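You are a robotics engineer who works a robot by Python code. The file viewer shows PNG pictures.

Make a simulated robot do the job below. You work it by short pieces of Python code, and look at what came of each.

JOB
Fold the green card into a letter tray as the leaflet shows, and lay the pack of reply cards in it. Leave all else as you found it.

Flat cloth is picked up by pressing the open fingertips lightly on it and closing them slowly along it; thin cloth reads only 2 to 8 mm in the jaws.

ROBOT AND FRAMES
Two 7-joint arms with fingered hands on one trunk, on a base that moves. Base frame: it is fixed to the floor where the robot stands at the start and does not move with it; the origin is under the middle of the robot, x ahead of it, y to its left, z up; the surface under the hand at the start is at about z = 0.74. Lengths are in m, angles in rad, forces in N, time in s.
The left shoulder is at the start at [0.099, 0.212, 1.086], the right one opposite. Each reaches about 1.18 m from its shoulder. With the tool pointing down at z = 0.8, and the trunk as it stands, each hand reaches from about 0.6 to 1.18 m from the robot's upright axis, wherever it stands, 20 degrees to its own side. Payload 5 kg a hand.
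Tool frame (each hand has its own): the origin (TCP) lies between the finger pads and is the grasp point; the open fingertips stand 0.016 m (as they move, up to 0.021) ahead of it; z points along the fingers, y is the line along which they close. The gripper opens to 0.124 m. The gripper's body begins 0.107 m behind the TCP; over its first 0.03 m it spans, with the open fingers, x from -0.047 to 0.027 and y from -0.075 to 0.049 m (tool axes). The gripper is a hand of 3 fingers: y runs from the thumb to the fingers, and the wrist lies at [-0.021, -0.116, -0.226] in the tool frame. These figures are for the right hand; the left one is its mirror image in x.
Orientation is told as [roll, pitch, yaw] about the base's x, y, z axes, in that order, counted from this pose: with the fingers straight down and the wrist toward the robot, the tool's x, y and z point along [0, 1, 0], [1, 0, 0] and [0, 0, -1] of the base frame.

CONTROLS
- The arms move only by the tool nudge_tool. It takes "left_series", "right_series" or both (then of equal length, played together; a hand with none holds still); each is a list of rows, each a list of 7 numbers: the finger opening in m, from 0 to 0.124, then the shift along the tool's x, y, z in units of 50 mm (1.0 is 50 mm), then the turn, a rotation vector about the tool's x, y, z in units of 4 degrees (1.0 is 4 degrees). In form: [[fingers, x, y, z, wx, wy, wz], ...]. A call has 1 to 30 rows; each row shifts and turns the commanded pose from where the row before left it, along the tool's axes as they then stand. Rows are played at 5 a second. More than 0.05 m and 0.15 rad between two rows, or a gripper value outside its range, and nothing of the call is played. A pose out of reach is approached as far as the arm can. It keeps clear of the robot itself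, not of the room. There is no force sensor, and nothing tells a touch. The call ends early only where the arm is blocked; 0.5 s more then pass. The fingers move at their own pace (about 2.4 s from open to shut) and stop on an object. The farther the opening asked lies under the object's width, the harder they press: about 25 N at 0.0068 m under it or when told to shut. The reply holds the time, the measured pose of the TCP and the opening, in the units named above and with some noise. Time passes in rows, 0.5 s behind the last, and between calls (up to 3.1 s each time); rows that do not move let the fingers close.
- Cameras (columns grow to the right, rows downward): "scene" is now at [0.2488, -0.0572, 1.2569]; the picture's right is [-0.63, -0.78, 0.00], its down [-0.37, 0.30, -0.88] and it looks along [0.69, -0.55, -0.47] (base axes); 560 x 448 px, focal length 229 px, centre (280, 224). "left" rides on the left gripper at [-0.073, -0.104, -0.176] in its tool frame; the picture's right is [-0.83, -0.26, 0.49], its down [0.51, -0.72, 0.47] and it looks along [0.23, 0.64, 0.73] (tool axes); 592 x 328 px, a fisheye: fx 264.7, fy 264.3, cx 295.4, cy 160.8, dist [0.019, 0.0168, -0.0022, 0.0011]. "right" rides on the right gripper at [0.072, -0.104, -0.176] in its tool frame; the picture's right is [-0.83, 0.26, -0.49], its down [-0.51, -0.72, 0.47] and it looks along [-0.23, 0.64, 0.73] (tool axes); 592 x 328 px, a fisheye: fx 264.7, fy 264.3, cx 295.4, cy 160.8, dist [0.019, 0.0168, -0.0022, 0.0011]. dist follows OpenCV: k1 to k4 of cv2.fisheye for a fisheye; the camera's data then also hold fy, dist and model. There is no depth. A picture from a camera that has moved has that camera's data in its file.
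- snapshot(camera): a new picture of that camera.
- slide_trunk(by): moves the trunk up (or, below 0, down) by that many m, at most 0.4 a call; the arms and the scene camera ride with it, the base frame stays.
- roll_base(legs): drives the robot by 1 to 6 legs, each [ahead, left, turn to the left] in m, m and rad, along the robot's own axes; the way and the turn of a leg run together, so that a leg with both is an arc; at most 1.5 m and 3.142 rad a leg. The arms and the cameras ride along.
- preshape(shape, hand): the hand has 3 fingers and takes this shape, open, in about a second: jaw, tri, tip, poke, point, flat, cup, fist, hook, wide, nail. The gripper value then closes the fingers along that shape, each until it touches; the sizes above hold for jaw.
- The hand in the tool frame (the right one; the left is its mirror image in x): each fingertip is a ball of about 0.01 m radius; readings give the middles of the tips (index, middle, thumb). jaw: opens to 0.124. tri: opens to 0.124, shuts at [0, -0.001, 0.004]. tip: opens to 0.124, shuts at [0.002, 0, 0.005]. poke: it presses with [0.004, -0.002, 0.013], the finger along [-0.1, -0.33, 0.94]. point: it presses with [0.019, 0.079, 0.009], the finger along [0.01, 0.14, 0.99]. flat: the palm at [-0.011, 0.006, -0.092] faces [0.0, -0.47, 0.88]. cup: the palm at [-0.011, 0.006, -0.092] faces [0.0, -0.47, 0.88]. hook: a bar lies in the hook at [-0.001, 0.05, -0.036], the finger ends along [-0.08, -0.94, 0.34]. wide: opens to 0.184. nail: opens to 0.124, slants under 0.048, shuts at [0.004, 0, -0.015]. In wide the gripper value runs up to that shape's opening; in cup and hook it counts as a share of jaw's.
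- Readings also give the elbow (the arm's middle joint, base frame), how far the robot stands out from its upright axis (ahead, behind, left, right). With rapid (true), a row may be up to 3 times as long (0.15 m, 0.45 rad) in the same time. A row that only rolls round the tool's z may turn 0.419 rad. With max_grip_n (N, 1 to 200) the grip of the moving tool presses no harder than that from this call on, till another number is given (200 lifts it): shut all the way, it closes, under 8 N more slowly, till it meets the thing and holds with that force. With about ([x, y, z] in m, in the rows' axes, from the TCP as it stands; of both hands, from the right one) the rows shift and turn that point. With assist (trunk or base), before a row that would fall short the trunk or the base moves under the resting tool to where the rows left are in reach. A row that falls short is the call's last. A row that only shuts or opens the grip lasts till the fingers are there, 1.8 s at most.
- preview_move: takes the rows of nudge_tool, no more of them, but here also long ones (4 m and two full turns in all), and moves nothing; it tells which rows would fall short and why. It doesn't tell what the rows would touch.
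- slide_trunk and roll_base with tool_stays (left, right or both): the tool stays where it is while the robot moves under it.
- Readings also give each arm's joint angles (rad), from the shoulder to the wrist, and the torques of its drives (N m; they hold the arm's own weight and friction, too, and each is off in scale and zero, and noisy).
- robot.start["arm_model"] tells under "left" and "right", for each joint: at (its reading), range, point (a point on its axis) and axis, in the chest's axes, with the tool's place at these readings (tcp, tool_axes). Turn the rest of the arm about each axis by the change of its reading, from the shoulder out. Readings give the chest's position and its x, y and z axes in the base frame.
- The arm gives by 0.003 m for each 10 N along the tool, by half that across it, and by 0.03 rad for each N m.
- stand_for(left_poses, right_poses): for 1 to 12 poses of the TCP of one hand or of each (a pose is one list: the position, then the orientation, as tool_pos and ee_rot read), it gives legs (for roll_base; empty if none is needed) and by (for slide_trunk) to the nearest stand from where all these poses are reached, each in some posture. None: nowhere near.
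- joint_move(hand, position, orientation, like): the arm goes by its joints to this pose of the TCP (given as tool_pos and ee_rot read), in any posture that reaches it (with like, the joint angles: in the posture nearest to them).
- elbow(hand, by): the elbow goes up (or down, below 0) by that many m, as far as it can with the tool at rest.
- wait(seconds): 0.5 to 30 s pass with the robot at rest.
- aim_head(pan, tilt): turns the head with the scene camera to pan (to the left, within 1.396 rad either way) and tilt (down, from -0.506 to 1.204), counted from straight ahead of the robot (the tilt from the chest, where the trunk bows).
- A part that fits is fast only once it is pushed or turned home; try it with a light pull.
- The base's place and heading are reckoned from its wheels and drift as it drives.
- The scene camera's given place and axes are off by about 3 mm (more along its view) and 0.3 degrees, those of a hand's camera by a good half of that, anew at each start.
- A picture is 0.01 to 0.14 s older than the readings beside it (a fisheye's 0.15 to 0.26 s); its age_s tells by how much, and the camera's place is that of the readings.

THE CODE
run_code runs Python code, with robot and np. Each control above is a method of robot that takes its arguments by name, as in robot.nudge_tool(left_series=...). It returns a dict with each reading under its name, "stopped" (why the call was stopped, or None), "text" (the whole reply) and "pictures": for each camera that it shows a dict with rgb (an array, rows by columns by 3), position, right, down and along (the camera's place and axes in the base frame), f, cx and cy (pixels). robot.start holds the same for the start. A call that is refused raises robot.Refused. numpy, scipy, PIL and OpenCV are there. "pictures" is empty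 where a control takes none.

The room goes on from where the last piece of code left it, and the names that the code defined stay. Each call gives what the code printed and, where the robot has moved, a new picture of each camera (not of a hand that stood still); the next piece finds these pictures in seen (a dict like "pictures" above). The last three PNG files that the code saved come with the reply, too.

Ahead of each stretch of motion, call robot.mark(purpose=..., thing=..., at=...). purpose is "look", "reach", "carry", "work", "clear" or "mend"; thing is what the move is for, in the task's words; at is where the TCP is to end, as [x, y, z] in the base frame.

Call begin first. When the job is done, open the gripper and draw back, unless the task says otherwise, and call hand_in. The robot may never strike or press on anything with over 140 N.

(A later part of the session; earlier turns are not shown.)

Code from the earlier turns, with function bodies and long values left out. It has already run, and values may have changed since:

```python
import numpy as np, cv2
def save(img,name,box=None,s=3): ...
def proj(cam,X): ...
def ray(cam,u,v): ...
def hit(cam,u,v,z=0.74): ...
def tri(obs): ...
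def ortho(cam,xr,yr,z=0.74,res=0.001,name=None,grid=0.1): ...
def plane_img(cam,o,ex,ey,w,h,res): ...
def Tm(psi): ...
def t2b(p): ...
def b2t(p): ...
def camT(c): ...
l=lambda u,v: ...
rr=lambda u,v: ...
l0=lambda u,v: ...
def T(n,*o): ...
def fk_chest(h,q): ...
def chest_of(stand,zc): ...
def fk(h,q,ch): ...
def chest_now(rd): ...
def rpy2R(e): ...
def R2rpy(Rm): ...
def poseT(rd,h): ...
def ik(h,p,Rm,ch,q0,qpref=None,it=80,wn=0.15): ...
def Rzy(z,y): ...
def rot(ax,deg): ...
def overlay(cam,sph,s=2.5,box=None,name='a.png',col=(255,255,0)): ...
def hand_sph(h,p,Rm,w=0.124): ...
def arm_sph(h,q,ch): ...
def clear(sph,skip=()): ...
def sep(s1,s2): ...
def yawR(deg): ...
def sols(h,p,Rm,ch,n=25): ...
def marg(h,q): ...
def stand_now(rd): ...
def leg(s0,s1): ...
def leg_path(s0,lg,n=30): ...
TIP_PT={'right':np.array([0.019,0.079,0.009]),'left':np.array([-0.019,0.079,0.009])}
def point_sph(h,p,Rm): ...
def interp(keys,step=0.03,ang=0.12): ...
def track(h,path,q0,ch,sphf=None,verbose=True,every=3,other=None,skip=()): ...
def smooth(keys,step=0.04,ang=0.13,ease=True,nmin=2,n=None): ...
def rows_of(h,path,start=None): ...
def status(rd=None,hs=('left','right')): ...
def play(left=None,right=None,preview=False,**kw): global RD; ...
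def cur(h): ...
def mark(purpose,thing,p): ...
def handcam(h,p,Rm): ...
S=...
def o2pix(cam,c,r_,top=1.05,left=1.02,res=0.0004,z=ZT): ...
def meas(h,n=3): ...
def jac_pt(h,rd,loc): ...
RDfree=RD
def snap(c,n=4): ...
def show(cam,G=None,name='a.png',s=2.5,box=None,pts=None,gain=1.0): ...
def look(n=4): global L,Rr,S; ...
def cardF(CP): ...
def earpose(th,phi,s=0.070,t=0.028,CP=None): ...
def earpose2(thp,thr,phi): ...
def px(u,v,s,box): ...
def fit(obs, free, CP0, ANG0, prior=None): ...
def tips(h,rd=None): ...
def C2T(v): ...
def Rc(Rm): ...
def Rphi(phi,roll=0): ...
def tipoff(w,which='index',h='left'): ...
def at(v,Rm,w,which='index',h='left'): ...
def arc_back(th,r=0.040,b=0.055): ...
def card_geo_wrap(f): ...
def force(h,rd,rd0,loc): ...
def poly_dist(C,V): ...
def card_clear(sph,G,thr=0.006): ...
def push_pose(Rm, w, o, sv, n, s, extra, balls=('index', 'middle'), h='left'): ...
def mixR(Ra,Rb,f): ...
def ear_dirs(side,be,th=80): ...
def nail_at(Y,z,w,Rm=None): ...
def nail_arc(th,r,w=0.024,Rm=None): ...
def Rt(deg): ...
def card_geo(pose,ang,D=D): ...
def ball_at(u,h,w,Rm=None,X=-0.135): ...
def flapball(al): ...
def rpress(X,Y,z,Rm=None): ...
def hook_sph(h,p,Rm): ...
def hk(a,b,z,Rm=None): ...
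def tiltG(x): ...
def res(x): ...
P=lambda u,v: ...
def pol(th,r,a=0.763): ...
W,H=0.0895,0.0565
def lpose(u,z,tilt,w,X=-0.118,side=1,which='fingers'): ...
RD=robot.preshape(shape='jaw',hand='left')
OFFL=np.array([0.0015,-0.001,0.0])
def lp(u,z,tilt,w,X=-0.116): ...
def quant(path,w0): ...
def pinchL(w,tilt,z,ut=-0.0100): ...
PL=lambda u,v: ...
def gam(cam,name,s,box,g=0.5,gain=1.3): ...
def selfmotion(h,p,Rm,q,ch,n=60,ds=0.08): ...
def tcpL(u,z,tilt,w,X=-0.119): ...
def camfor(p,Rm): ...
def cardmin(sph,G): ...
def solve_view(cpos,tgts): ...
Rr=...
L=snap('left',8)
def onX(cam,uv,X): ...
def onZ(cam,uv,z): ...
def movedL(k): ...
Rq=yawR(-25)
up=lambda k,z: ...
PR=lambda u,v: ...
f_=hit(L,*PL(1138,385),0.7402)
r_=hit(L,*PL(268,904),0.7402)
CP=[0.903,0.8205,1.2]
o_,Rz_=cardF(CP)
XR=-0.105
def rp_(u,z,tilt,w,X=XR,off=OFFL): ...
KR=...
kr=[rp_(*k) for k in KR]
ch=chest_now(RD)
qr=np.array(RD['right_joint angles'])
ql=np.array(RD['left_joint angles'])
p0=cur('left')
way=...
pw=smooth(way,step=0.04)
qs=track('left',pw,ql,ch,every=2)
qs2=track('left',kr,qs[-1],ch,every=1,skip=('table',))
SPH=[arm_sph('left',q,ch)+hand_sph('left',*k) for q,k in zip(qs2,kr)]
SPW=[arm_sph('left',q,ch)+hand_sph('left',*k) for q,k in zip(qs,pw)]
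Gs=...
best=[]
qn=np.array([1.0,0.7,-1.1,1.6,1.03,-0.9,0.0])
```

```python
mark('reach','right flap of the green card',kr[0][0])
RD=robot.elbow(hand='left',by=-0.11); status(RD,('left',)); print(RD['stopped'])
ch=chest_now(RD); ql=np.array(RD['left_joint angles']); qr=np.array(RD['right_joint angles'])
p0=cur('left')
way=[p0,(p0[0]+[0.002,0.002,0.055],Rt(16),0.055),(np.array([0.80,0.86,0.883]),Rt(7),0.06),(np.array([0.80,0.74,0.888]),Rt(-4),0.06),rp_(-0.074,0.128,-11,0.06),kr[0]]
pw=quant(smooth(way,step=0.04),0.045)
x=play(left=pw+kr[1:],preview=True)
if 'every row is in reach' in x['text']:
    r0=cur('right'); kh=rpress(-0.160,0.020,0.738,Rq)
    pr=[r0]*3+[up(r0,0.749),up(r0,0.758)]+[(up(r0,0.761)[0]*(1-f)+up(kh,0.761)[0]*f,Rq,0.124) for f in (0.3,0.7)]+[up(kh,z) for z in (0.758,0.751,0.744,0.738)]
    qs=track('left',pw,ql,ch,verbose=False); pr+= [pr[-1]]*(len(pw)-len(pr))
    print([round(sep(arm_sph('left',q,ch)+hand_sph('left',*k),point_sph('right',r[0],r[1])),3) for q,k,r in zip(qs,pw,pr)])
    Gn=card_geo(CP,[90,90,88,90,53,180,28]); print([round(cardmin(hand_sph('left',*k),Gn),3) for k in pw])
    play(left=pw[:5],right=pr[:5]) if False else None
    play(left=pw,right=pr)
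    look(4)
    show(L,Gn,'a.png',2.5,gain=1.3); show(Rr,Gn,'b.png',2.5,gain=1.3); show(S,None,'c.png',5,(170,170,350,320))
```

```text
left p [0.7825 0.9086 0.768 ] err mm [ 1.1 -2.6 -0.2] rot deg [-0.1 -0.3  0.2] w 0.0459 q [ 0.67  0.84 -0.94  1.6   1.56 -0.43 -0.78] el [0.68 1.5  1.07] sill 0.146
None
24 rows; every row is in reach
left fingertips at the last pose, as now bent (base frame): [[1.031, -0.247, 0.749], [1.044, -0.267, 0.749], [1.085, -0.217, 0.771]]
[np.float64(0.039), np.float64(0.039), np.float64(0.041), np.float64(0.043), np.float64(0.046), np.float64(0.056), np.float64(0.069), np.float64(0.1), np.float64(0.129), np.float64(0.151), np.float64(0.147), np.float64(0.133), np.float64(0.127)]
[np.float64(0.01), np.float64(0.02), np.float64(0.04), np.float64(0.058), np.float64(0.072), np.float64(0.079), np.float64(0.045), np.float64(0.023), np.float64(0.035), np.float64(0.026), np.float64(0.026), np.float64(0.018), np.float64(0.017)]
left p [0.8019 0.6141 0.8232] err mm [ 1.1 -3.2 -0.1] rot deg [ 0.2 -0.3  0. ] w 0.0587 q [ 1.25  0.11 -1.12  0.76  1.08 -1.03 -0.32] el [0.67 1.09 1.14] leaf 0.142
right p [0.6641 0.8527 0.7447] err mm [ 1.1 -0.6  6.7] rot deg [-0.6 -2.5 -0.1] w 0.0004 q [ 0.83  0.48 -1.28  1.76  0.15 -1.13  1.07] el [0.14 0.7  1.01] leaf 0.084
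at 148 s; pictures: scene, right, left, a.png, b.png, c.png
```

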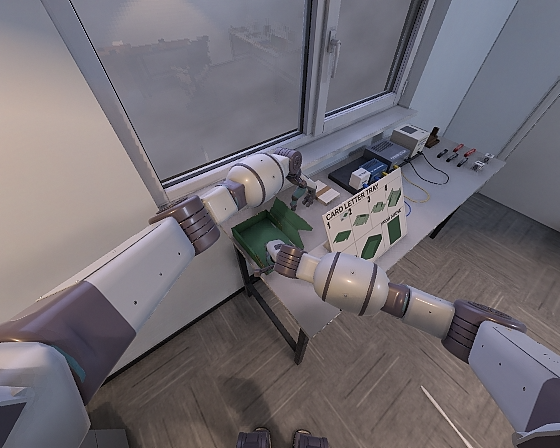

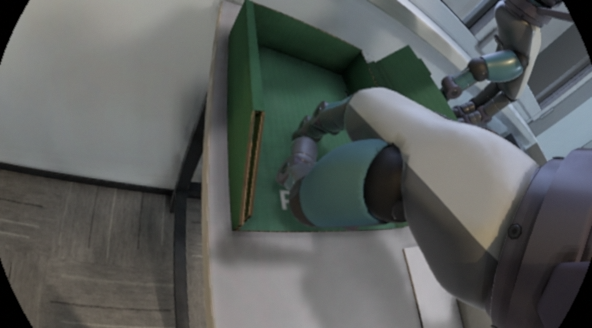

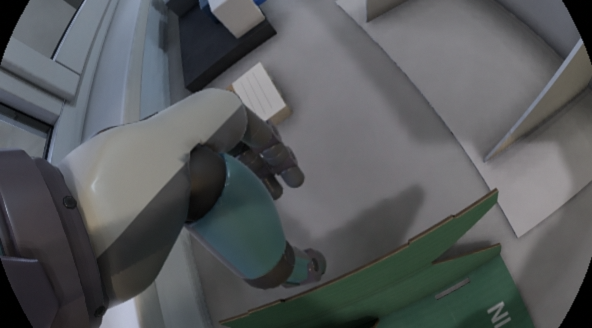

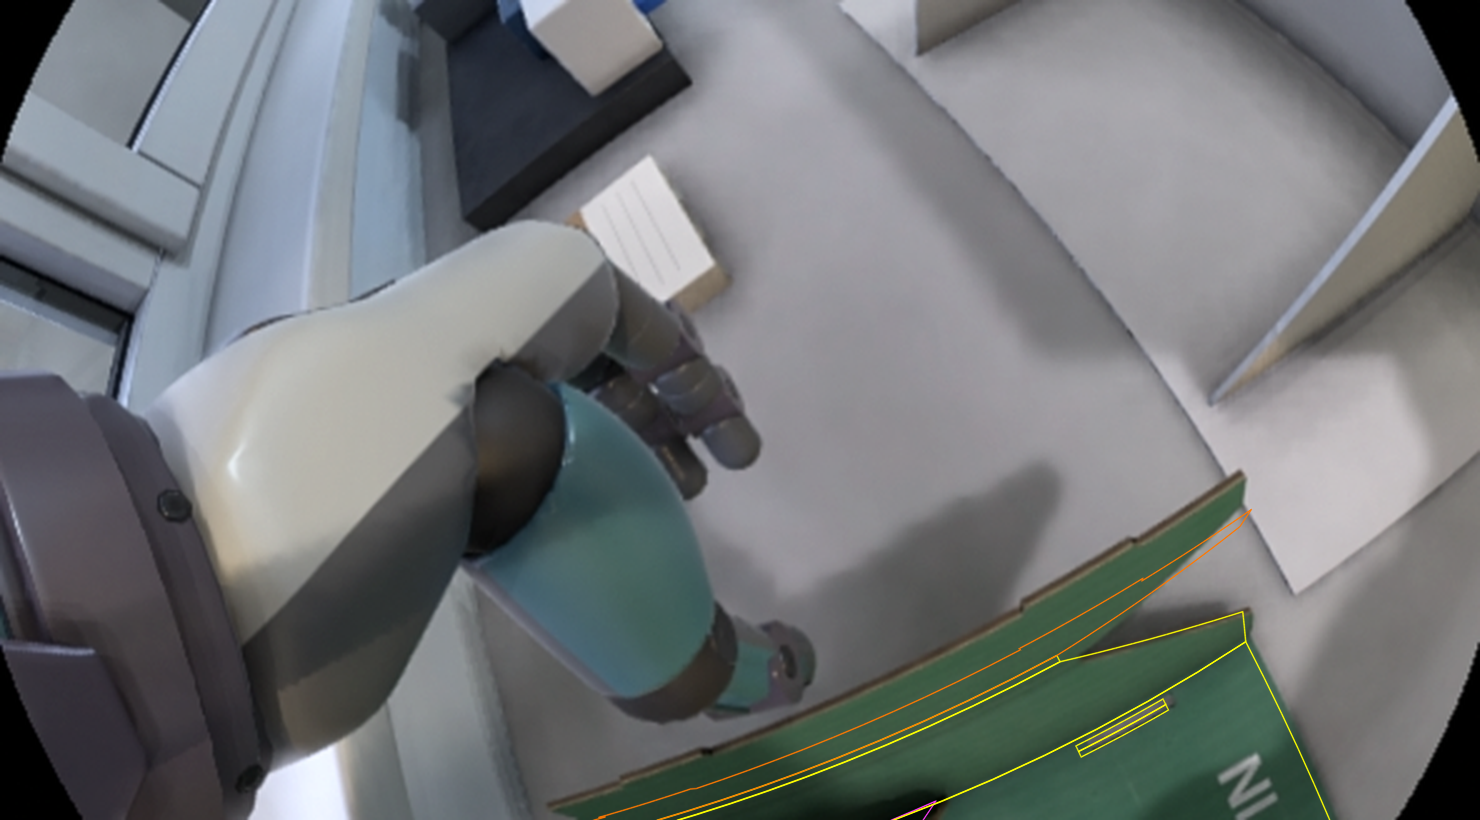

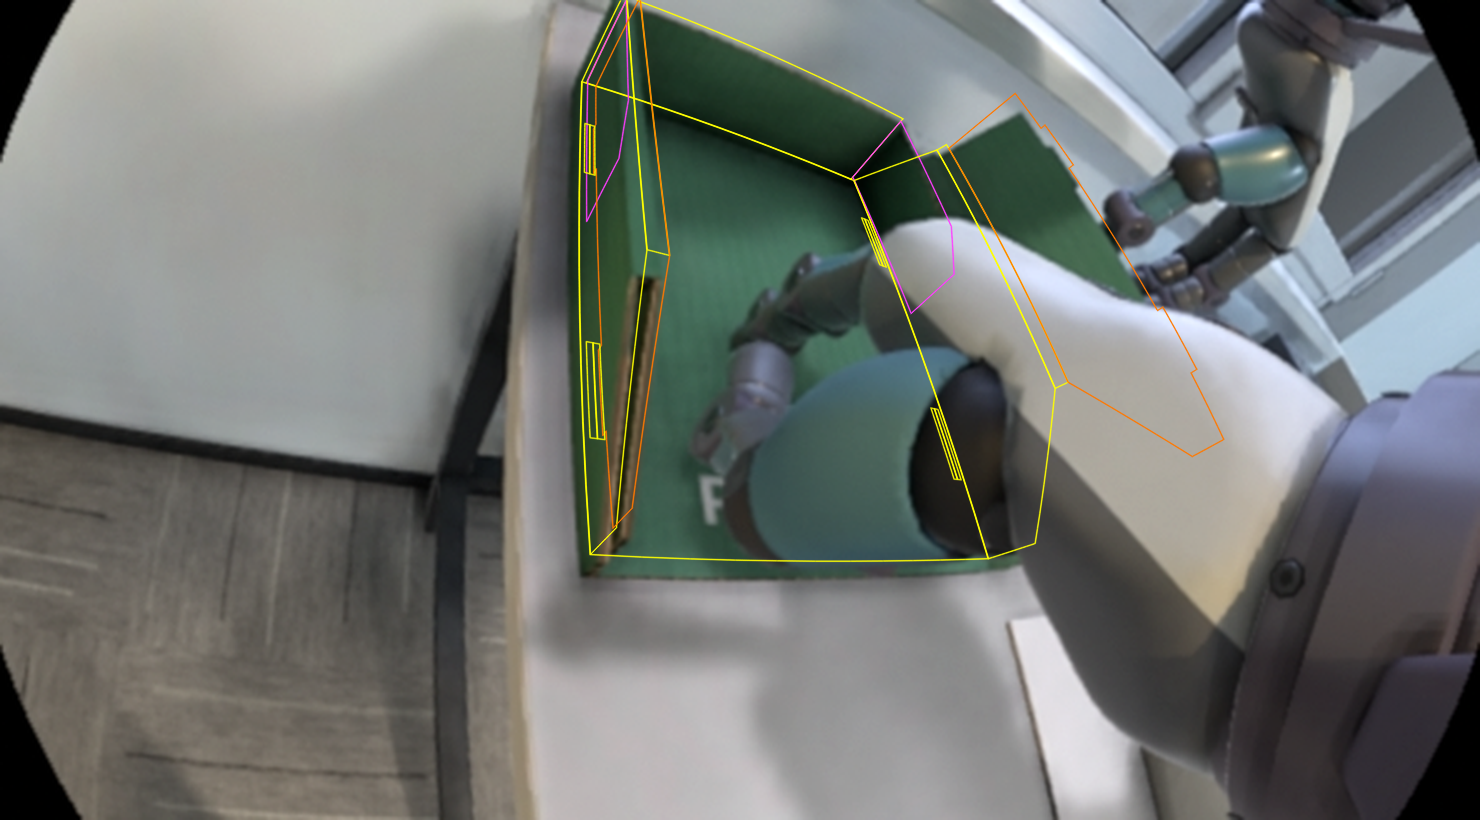

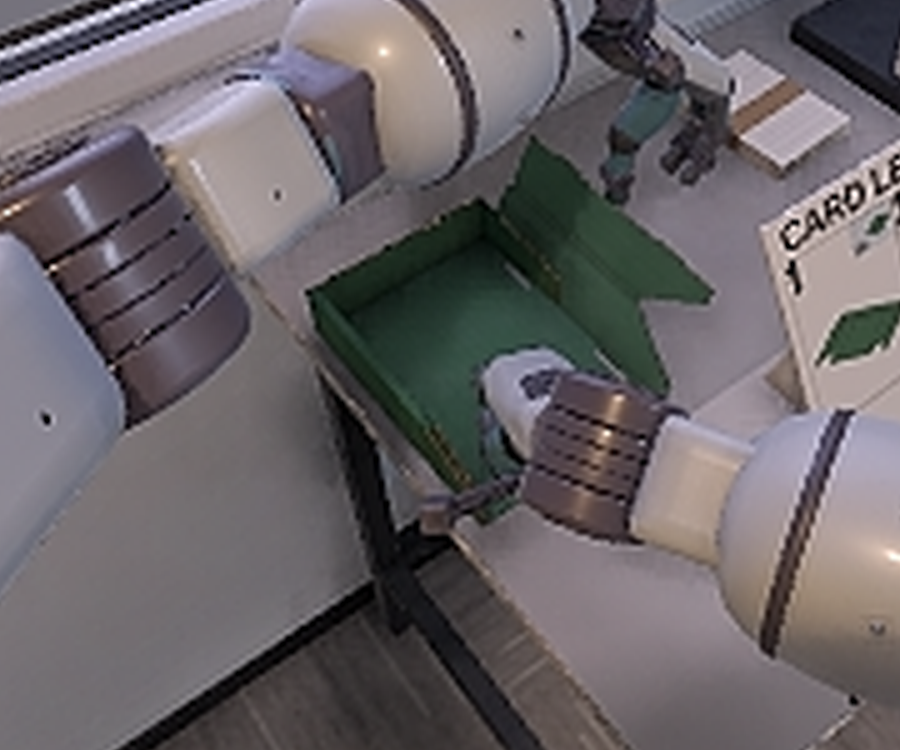

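```python
OFFL=np.array([0.0015,-0.002,0.0])
KR=[(-0.047,0.088,-14,.06),(-0.020,0.094,-15,.06),(0.004,0.096,-15,.056),(0.025,0.092,-15,.052),(0.038,0.081,-15,.048),(0.042,0.069,-15,.044),(0.042,0.057,-15,.04),(0.041,0.046,-14,.035)]
kr=[rp_(*k,off=OFFL) for k in KR]
pa=smooth([cur('left')]+kr[:4],step=0.014,ease=False); pb=smooth(kr[3:],n=7,ease=False)
pa=[((cur('left')[0]+pa[0][0])/2,pa[0][1],0.06)]+pa
pl=quant(pa+pb,0.06); print(len(pl),[round(k[2],3) for k in pl])
mark('work','right side wall and its flap of the green card (fold up, roll in)',pl[-1][0])
play(left=pl,max_grip_n=10)
look(4)
t=(tips('left')-o_)@Rz_; print('X,u,z',np.round(np.c_[t[:,0],W+t[:,1],t[:,2]],4),RD['left_fingertips'])
Gn=card_geo(CP,[90,90,90,90,90,180,120])
show(L,Gn,'a.png',2.5,gain=1.4); show(Rr,None,'b.png',2.5,gain=1.4); show(S,None,'c.png',5,(170,170,350,320))
```

```text
16 [0.06, 0.06, 0.06, 0.06, 0.06, 0.06, 0.056, 0.056, 0.052, 0.052, 0.048, 0.048, 0.043, 0.043, 0.043, 0.035]
left p [0.7994 0.7411 0.7852] err mm [ 1.2 -2.5  2.3] rot deg [ 0.2 -0.2  0.1] w 0.0398 q [ 1.11  0.38 -1.13  1.16  1.03 -1.08 -0.2 ] el [0.71 1.22 1.1 ] sill 0.175
X,u,z [[-0.1135 -0.0155  0.0329]
 [-0.0901 -0.0161  0.0335]
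 [-0.1056  0.0375  0.0475]] [[-0.0083, 0.0298, 0.0043], [0.0151, 0.0302, 0.0036], [-0.0003, -0.0252, 0.0032]]
at 152 s; pictures: scene, right, left, a.png, b.png, c.png
```

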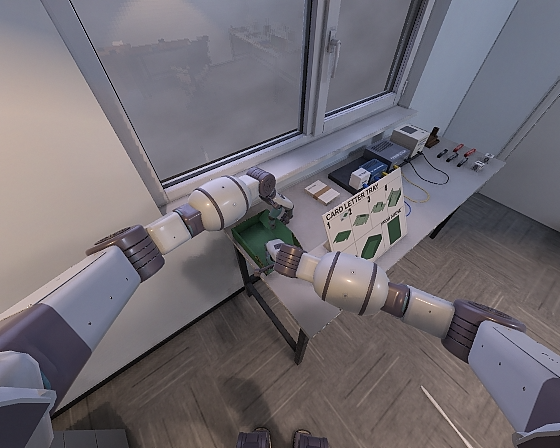

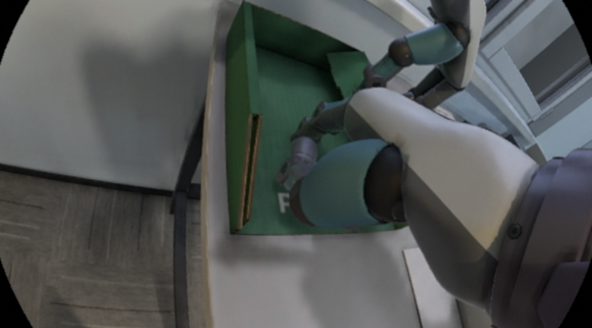

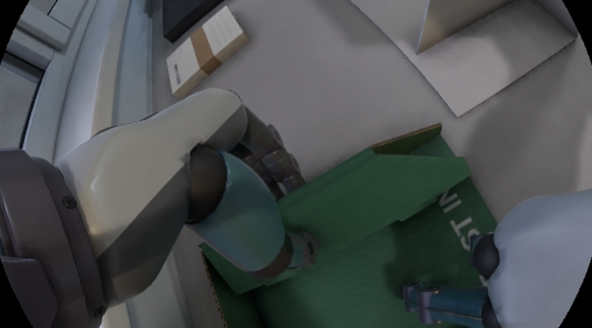

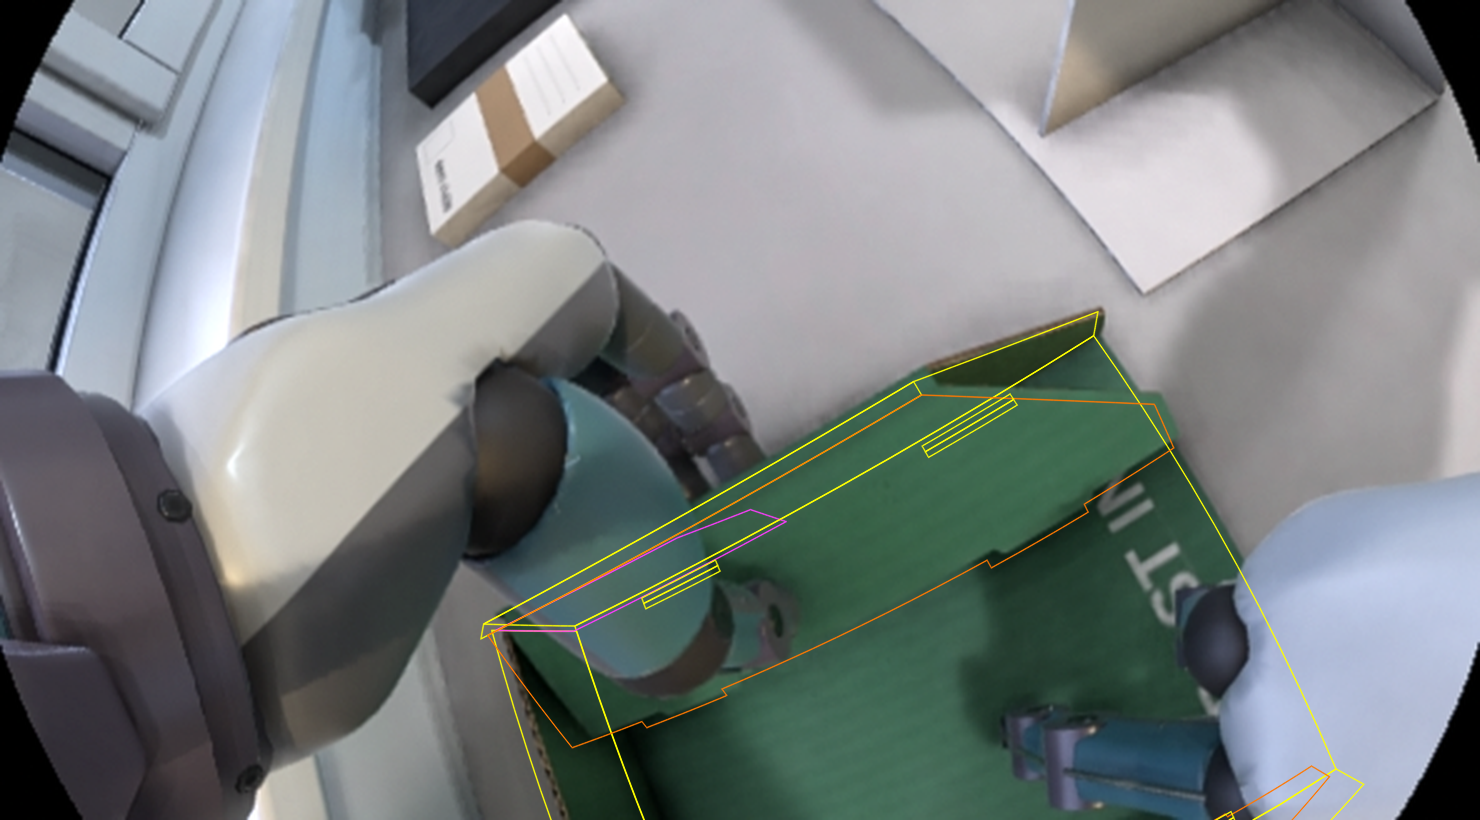

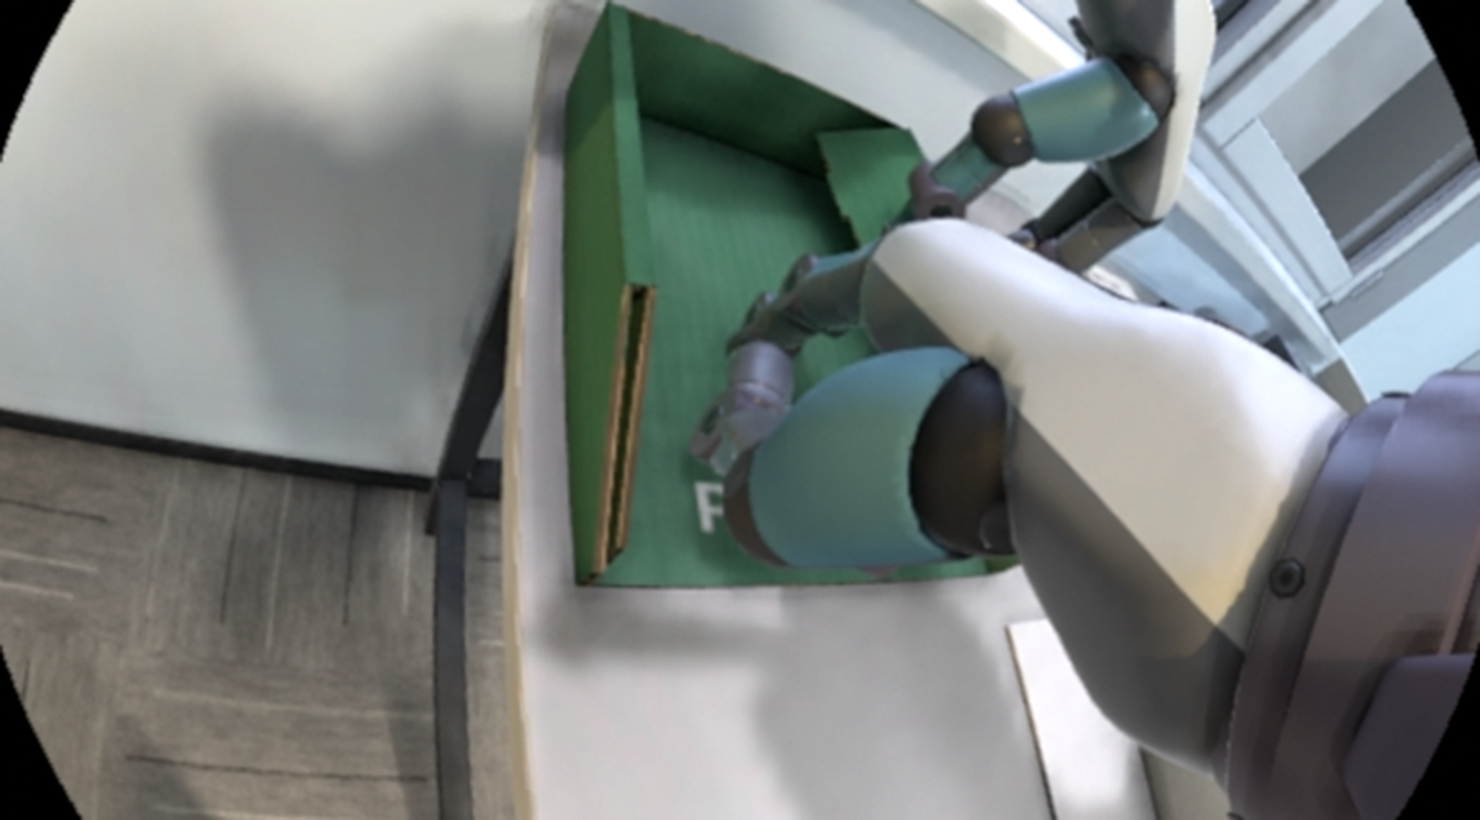

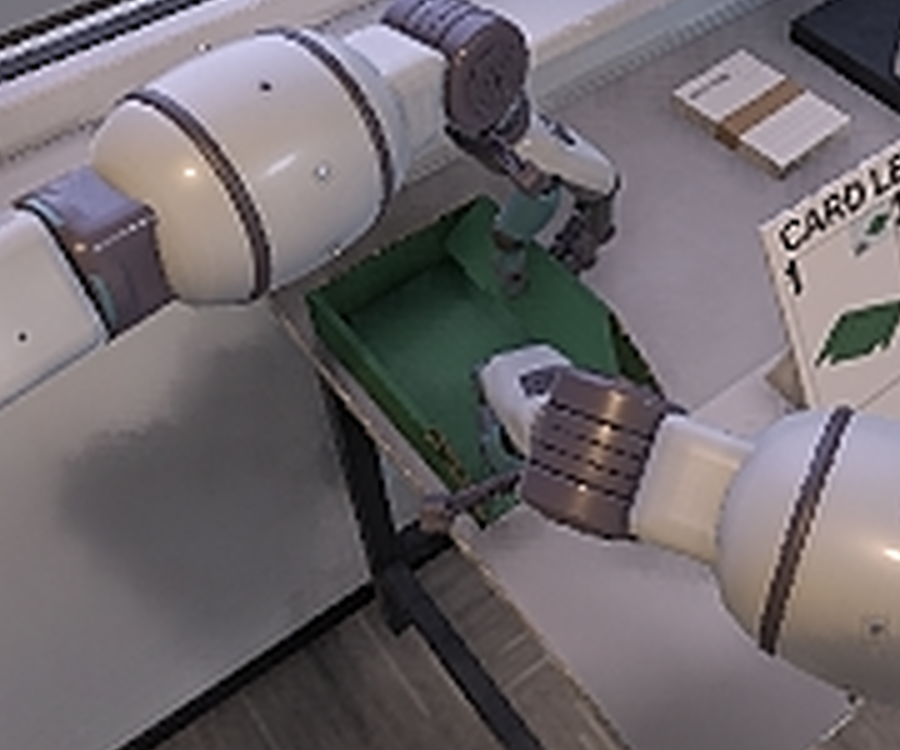

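```python
Lpack=L; Spack=S
seq=[(0.042,0.039,-12,.035),(0.0405,0.032,-10,.031),(0.039,0.025,-8,.031),(0.037,0.020,-6,.027),(0.036,0.017,-4,.027)]
pl=[rp_(*k,off=OFFL) for k in seq]
r0=cur('right')
mark('work','right flap of the green card (press its tabs into the slots)',pl[-1][0])
play(left=pl,right=[r0,r0,up(r0,0.735),up(r0,0.732),up(r0,0.730)],max_grip_n=10)
t=(tips('left')-o_)@Rz_; print('X,u,z',np.round(np.c_[t[:,0],W+t[:,1],t[:,2]],4),RD['left_fingertips'])
p0,R0_,_=cur('left'); piv=C2T([XR,-W-0.002,0.015]); pl=[]
for ang,sh in ((0,0.001),(0,0.003),(0,0.004),(2,0.005),(5,0.006),(8,0.0075),(11,0.009),(14,0.0105),(14,0.012),(14,0.013),(14,0.013),(14,0.013)):
    M=rot(Rz_[:,0],ang); pl.append((piv+M@(p0+OFFL-piv)-OFFL+Rz_@[0,-sh,0.0001*ang],M@R0_,0.0))
print(np.round(pl[-1][1]-Rt(-18),3).max())
play(left=pl,max_grip_n=200)
look(6)
t=(tips('left')-o_)@Rz_; print('X,u,z',np.round(np.c_[t[:,0],W+t[:,1],t[:,2]],4),RD['left_fingertips'],force('right',RD,RDfree,TIP_PT['right']))
gam(L,'a.png',2.5,None,0.7,1.25); gam(Rr,'b.png',2.5,None,0.7,1.2)
```

```text
left p [0.7983 0.7408 0.7609] err mm [ 0.1 -1.6  1.8] rot deg [0.1 0.  0.1] w 0.0386 q [ 1.02  0.43 -1.08  1.21  1.04 -0.88 -0.25] el [0.7  1.26 1.07] sill 0.155
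right p [0.6663 0.853  0.7441] err mm [ 3.4 -0.4 14.1] rot deg [-0.8 -4.  -0.1] w 0.1191 q [ 0.82  0.48 -1.28  1.75  0.12 -1.1   1.08] el [0.14 0.7  1.01] leaf 0.086
X,u,z [[-0.1138 -0.0143  0.0137]
 [-0.0912 -0.0159  0.0148]
 [-0.1061  0.0383  0.0187]] [[-0.0075, 0.0267, 0.0045], [0.0151, 0.0283, 0.0033], [0.0003, -0.0261, 0.0033]]
0.0
left p [0.8011 0.7307 0.7639] err mm [2.6 2.5 0.2] rot deg [ 0.3 -0.3  0.1] w 0.0216 q [ 1.13  0.3  -1.15  1.02  1.02 -1.1  -0.23] el [0.69 1.18 1.1 ] sill 0.169
X,u,z [[-0.1117 -0.0122  0.0148]
 [-0.089  -0.0131  0.0151]
 [-0.104   0.0245  0.0261]] [[-0.008, 0.0159, 0.0035], [0.0147, 0.0167, 0.003], [-0.0002, -0.0225, 0.0043]] [-2.2831 -2.0575 23.8882]
at 156 s; pictures: scene, right, left, a.png, b.png
```

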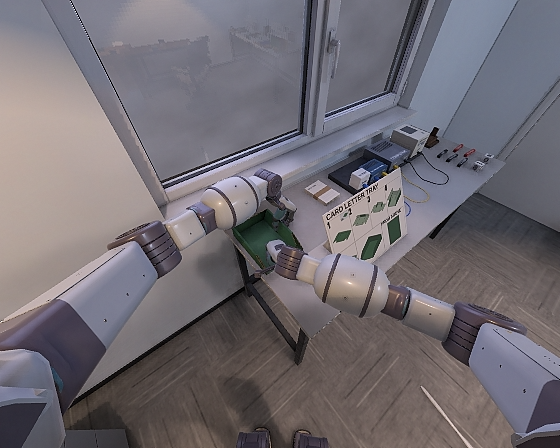

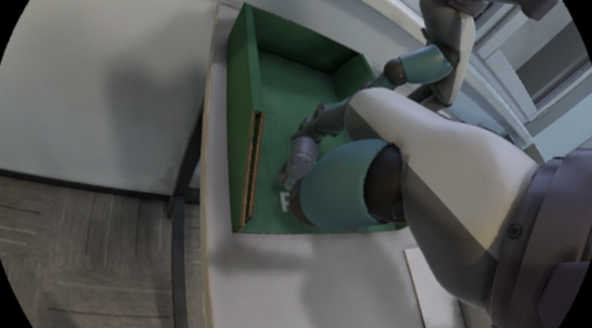

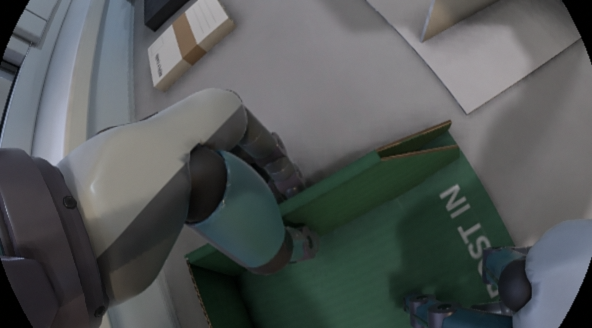

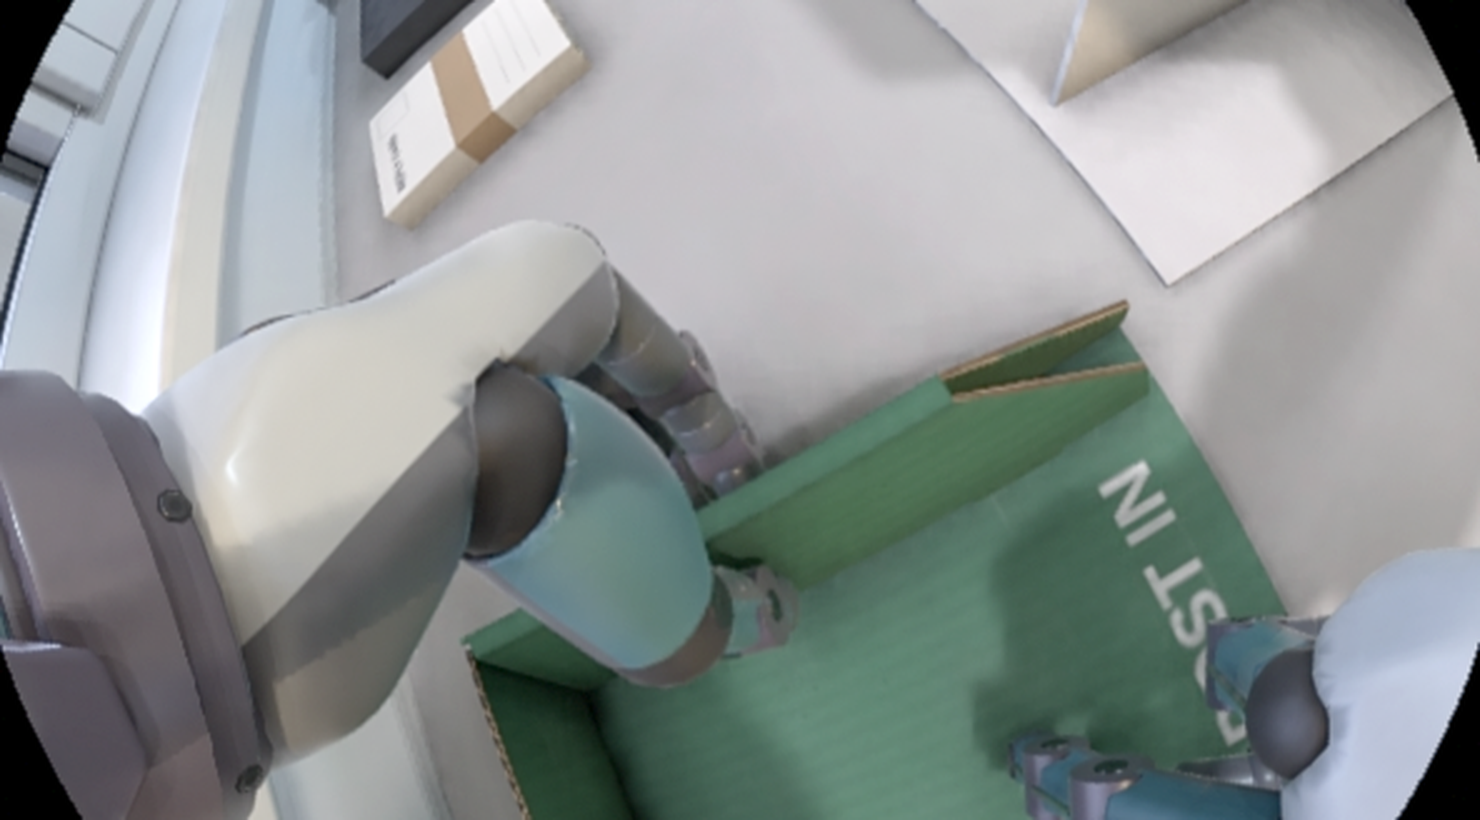

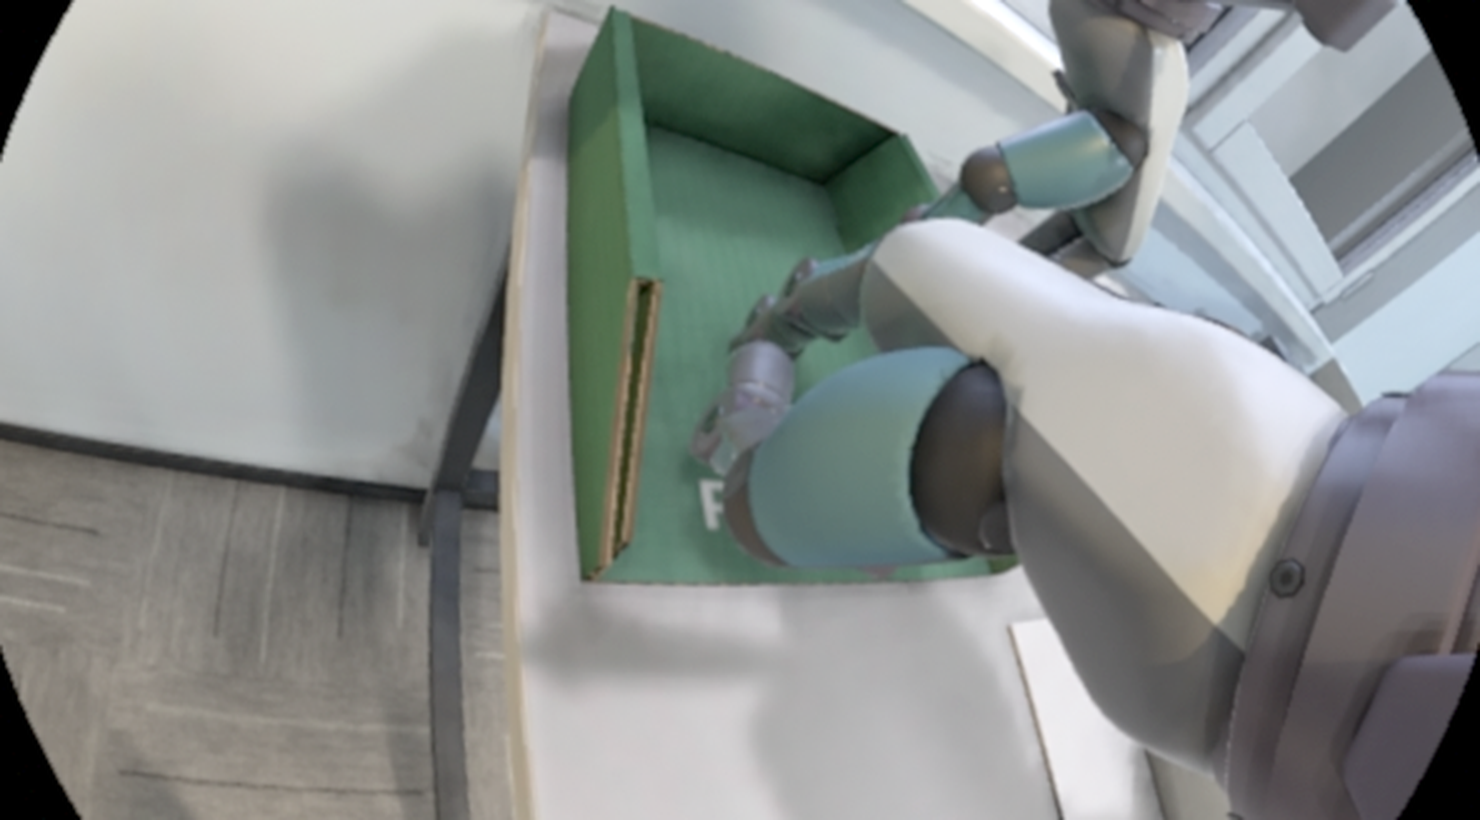

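```python
p0,R0_,_=cur('left')
pl=[(p0+Rz_@[0,-db,dz],R0_,0.0) for db,dz in ((0.002,0),(0.004,0.0003),(0.006,0.0006),(0.008,0.001),(0.010,0.0013),(0.012,0.0015),(0.0135,0.0015),(0.0145,0.0015))]
play(left=pl)
look(6)
t=(tips('left')-o_)@Rz_; print('X,u,z',np.round(np.c_[t[:,0],W+t[:,1],t[:,2]],4),RD['left_fingertips'],RD['left_joint torques'],force('right',RD,RDfree,TIP_PT['right']))
gam(L,'a.png',2.5,None,0.7,1.25); gam(L,'b.png',8,(350,100,480,200),0.7,1.2)
```

```text
left p [0.8007 0.7198 0.7641] err mm [ 1.9  6.2 -1.1] rot deg [ 0.4 -0.2  0.1] w 0.0193 q [ 1.14  0.27 -1.15  0.98  1.03 -1.1  -0.25] el [0.69 1.17 1.1 ] sill 0.171
X,u,z [[-0.1137 -0.0197  0.0177]
 [-0.0894 -0.0238  0.0165]
 [-0.1056  0.014   0.0273]] [[-0.0093, 0.0119, 0.0019], [0.015, 0.0162, 0.0018], [-0.0011, -0.0231, 0.0035]] [36.98, -0.93, 15.06, 5.63, 0.93, 3.21, -0.11] [ 2.4    -8.2748 21.8741]
at 159 s; pictures: scene, right, left, a.png, b.png
```

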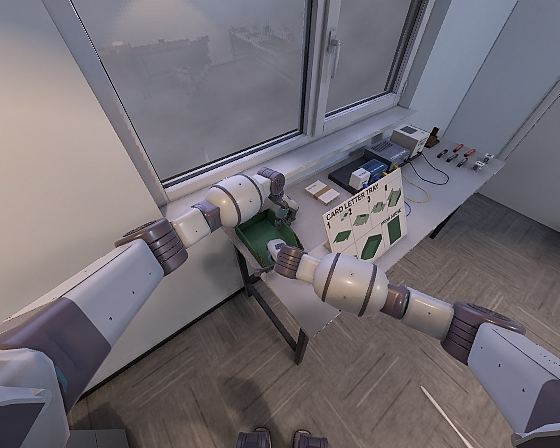

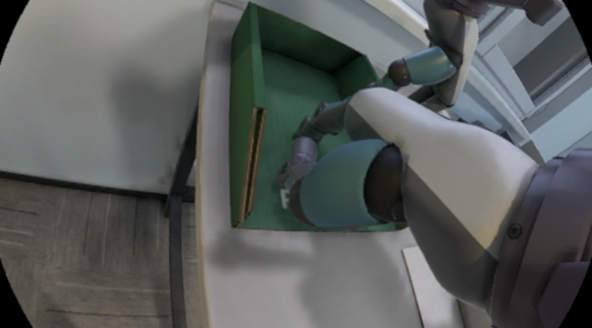

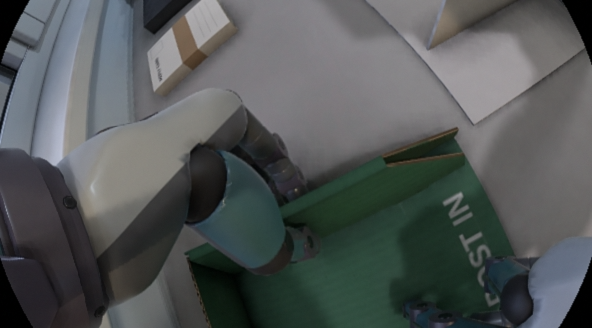

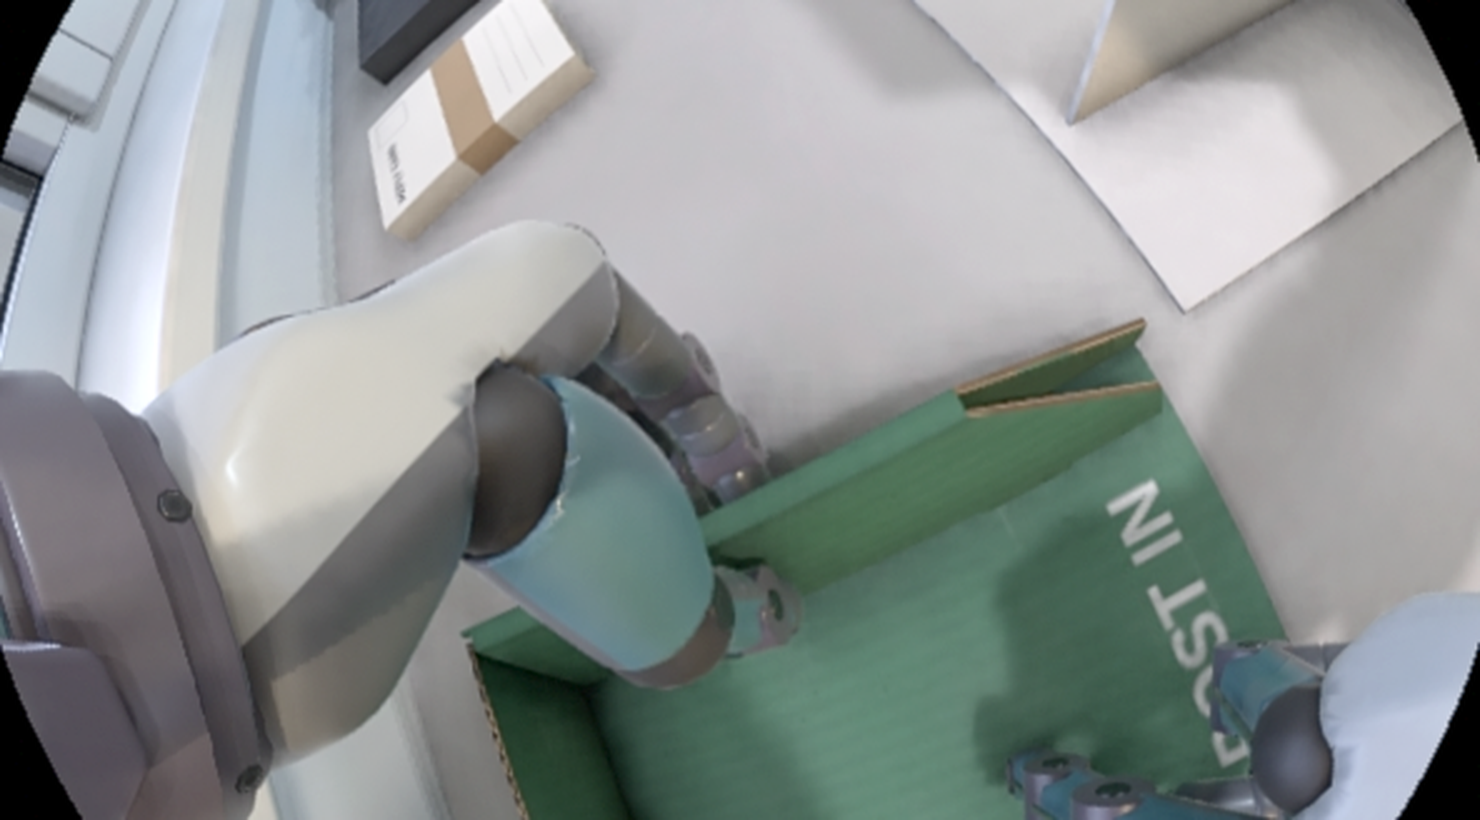

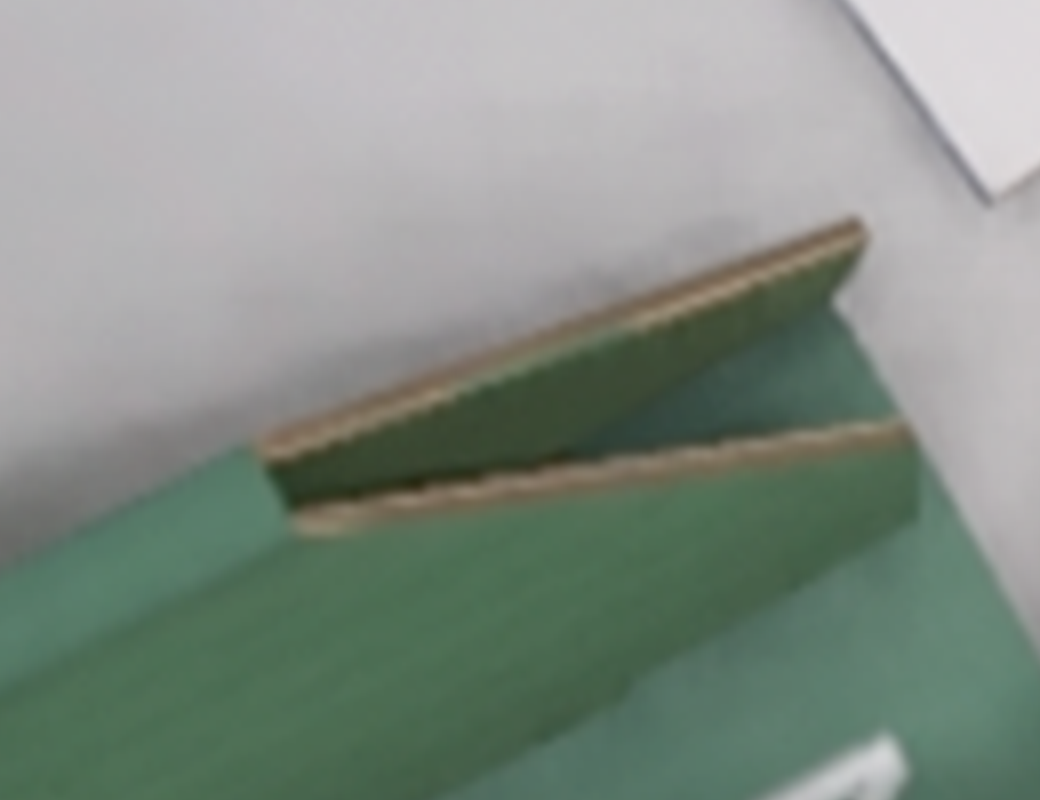

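```python
p0,R0_,_=cur('left'); tl=tips('left'); piv=(tl[0]+tl[1])/2+Rz_@[0,0.009,0]; pl=[]
for ang,sh in ((2,0),(4,0),(6,0),(8,0),(10,0),(11,0),(11,0)):
    M=rot(Rz_[:,0],ang); pm=poseT(RD,'left')[0]; pl.append((p0+(piv+M@(pm-piv)-pm)+[0,0,0.00015*ang],M@R0_,0.0))
x=robot.preview_move(left_series=rows_of('left',pl)); print(x['text'])
play(left=pl)
look(6)
t=(tips('left')-o_)@Rz_; print('X,u,z',np.round(np.c_[t[:,0],W+t[:,1],t[:,2]],4),RD['left_fingertips'],RD['left_joint torques'],force('right',RD,RDfree,TIP_PT['right']))
gam(L,'a.png',2.5,None,0.7,1.25); gam(L,'b.png',8,(350,100,480,200),0.7,1.2)
```

```text
every row is in reach
left fingertips at the last pose, as now bent (base frame): [[1.028, -0.247, 0.76], [1.04, -0.268, 0.759], [1.058, -0.235, 0.775]]
left p [0.8015 0.7165 0.7639] err mm [ 2.8  4.1 -3.5] rot deg [-0.2 -0.3 -0.1] w 0.0193 q [ 1.21  0.15 -1.19  0.78  1.03 -1.23 -0.28] el [0.67 1.11 1.12] leaf 0.146
X,u,z [[-0.1129 -0.0218  0.0157]
 [-0.0887 -0.0251  0.0134]
 [-0.1046  0.0109  0.0303]] [[-0.0093, 0.0119, 0.0019], [0.0149, 0.0159, 0.0024], [-0.001, -0.0238, 0.0048]] [42.72, -2.31, 12.97, 5.9, 0.85, 2.52, -0.06] [ 1.6621 -8.208  24.4598]
at 160 s; pictures: scene, left, a.png, b.png
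```

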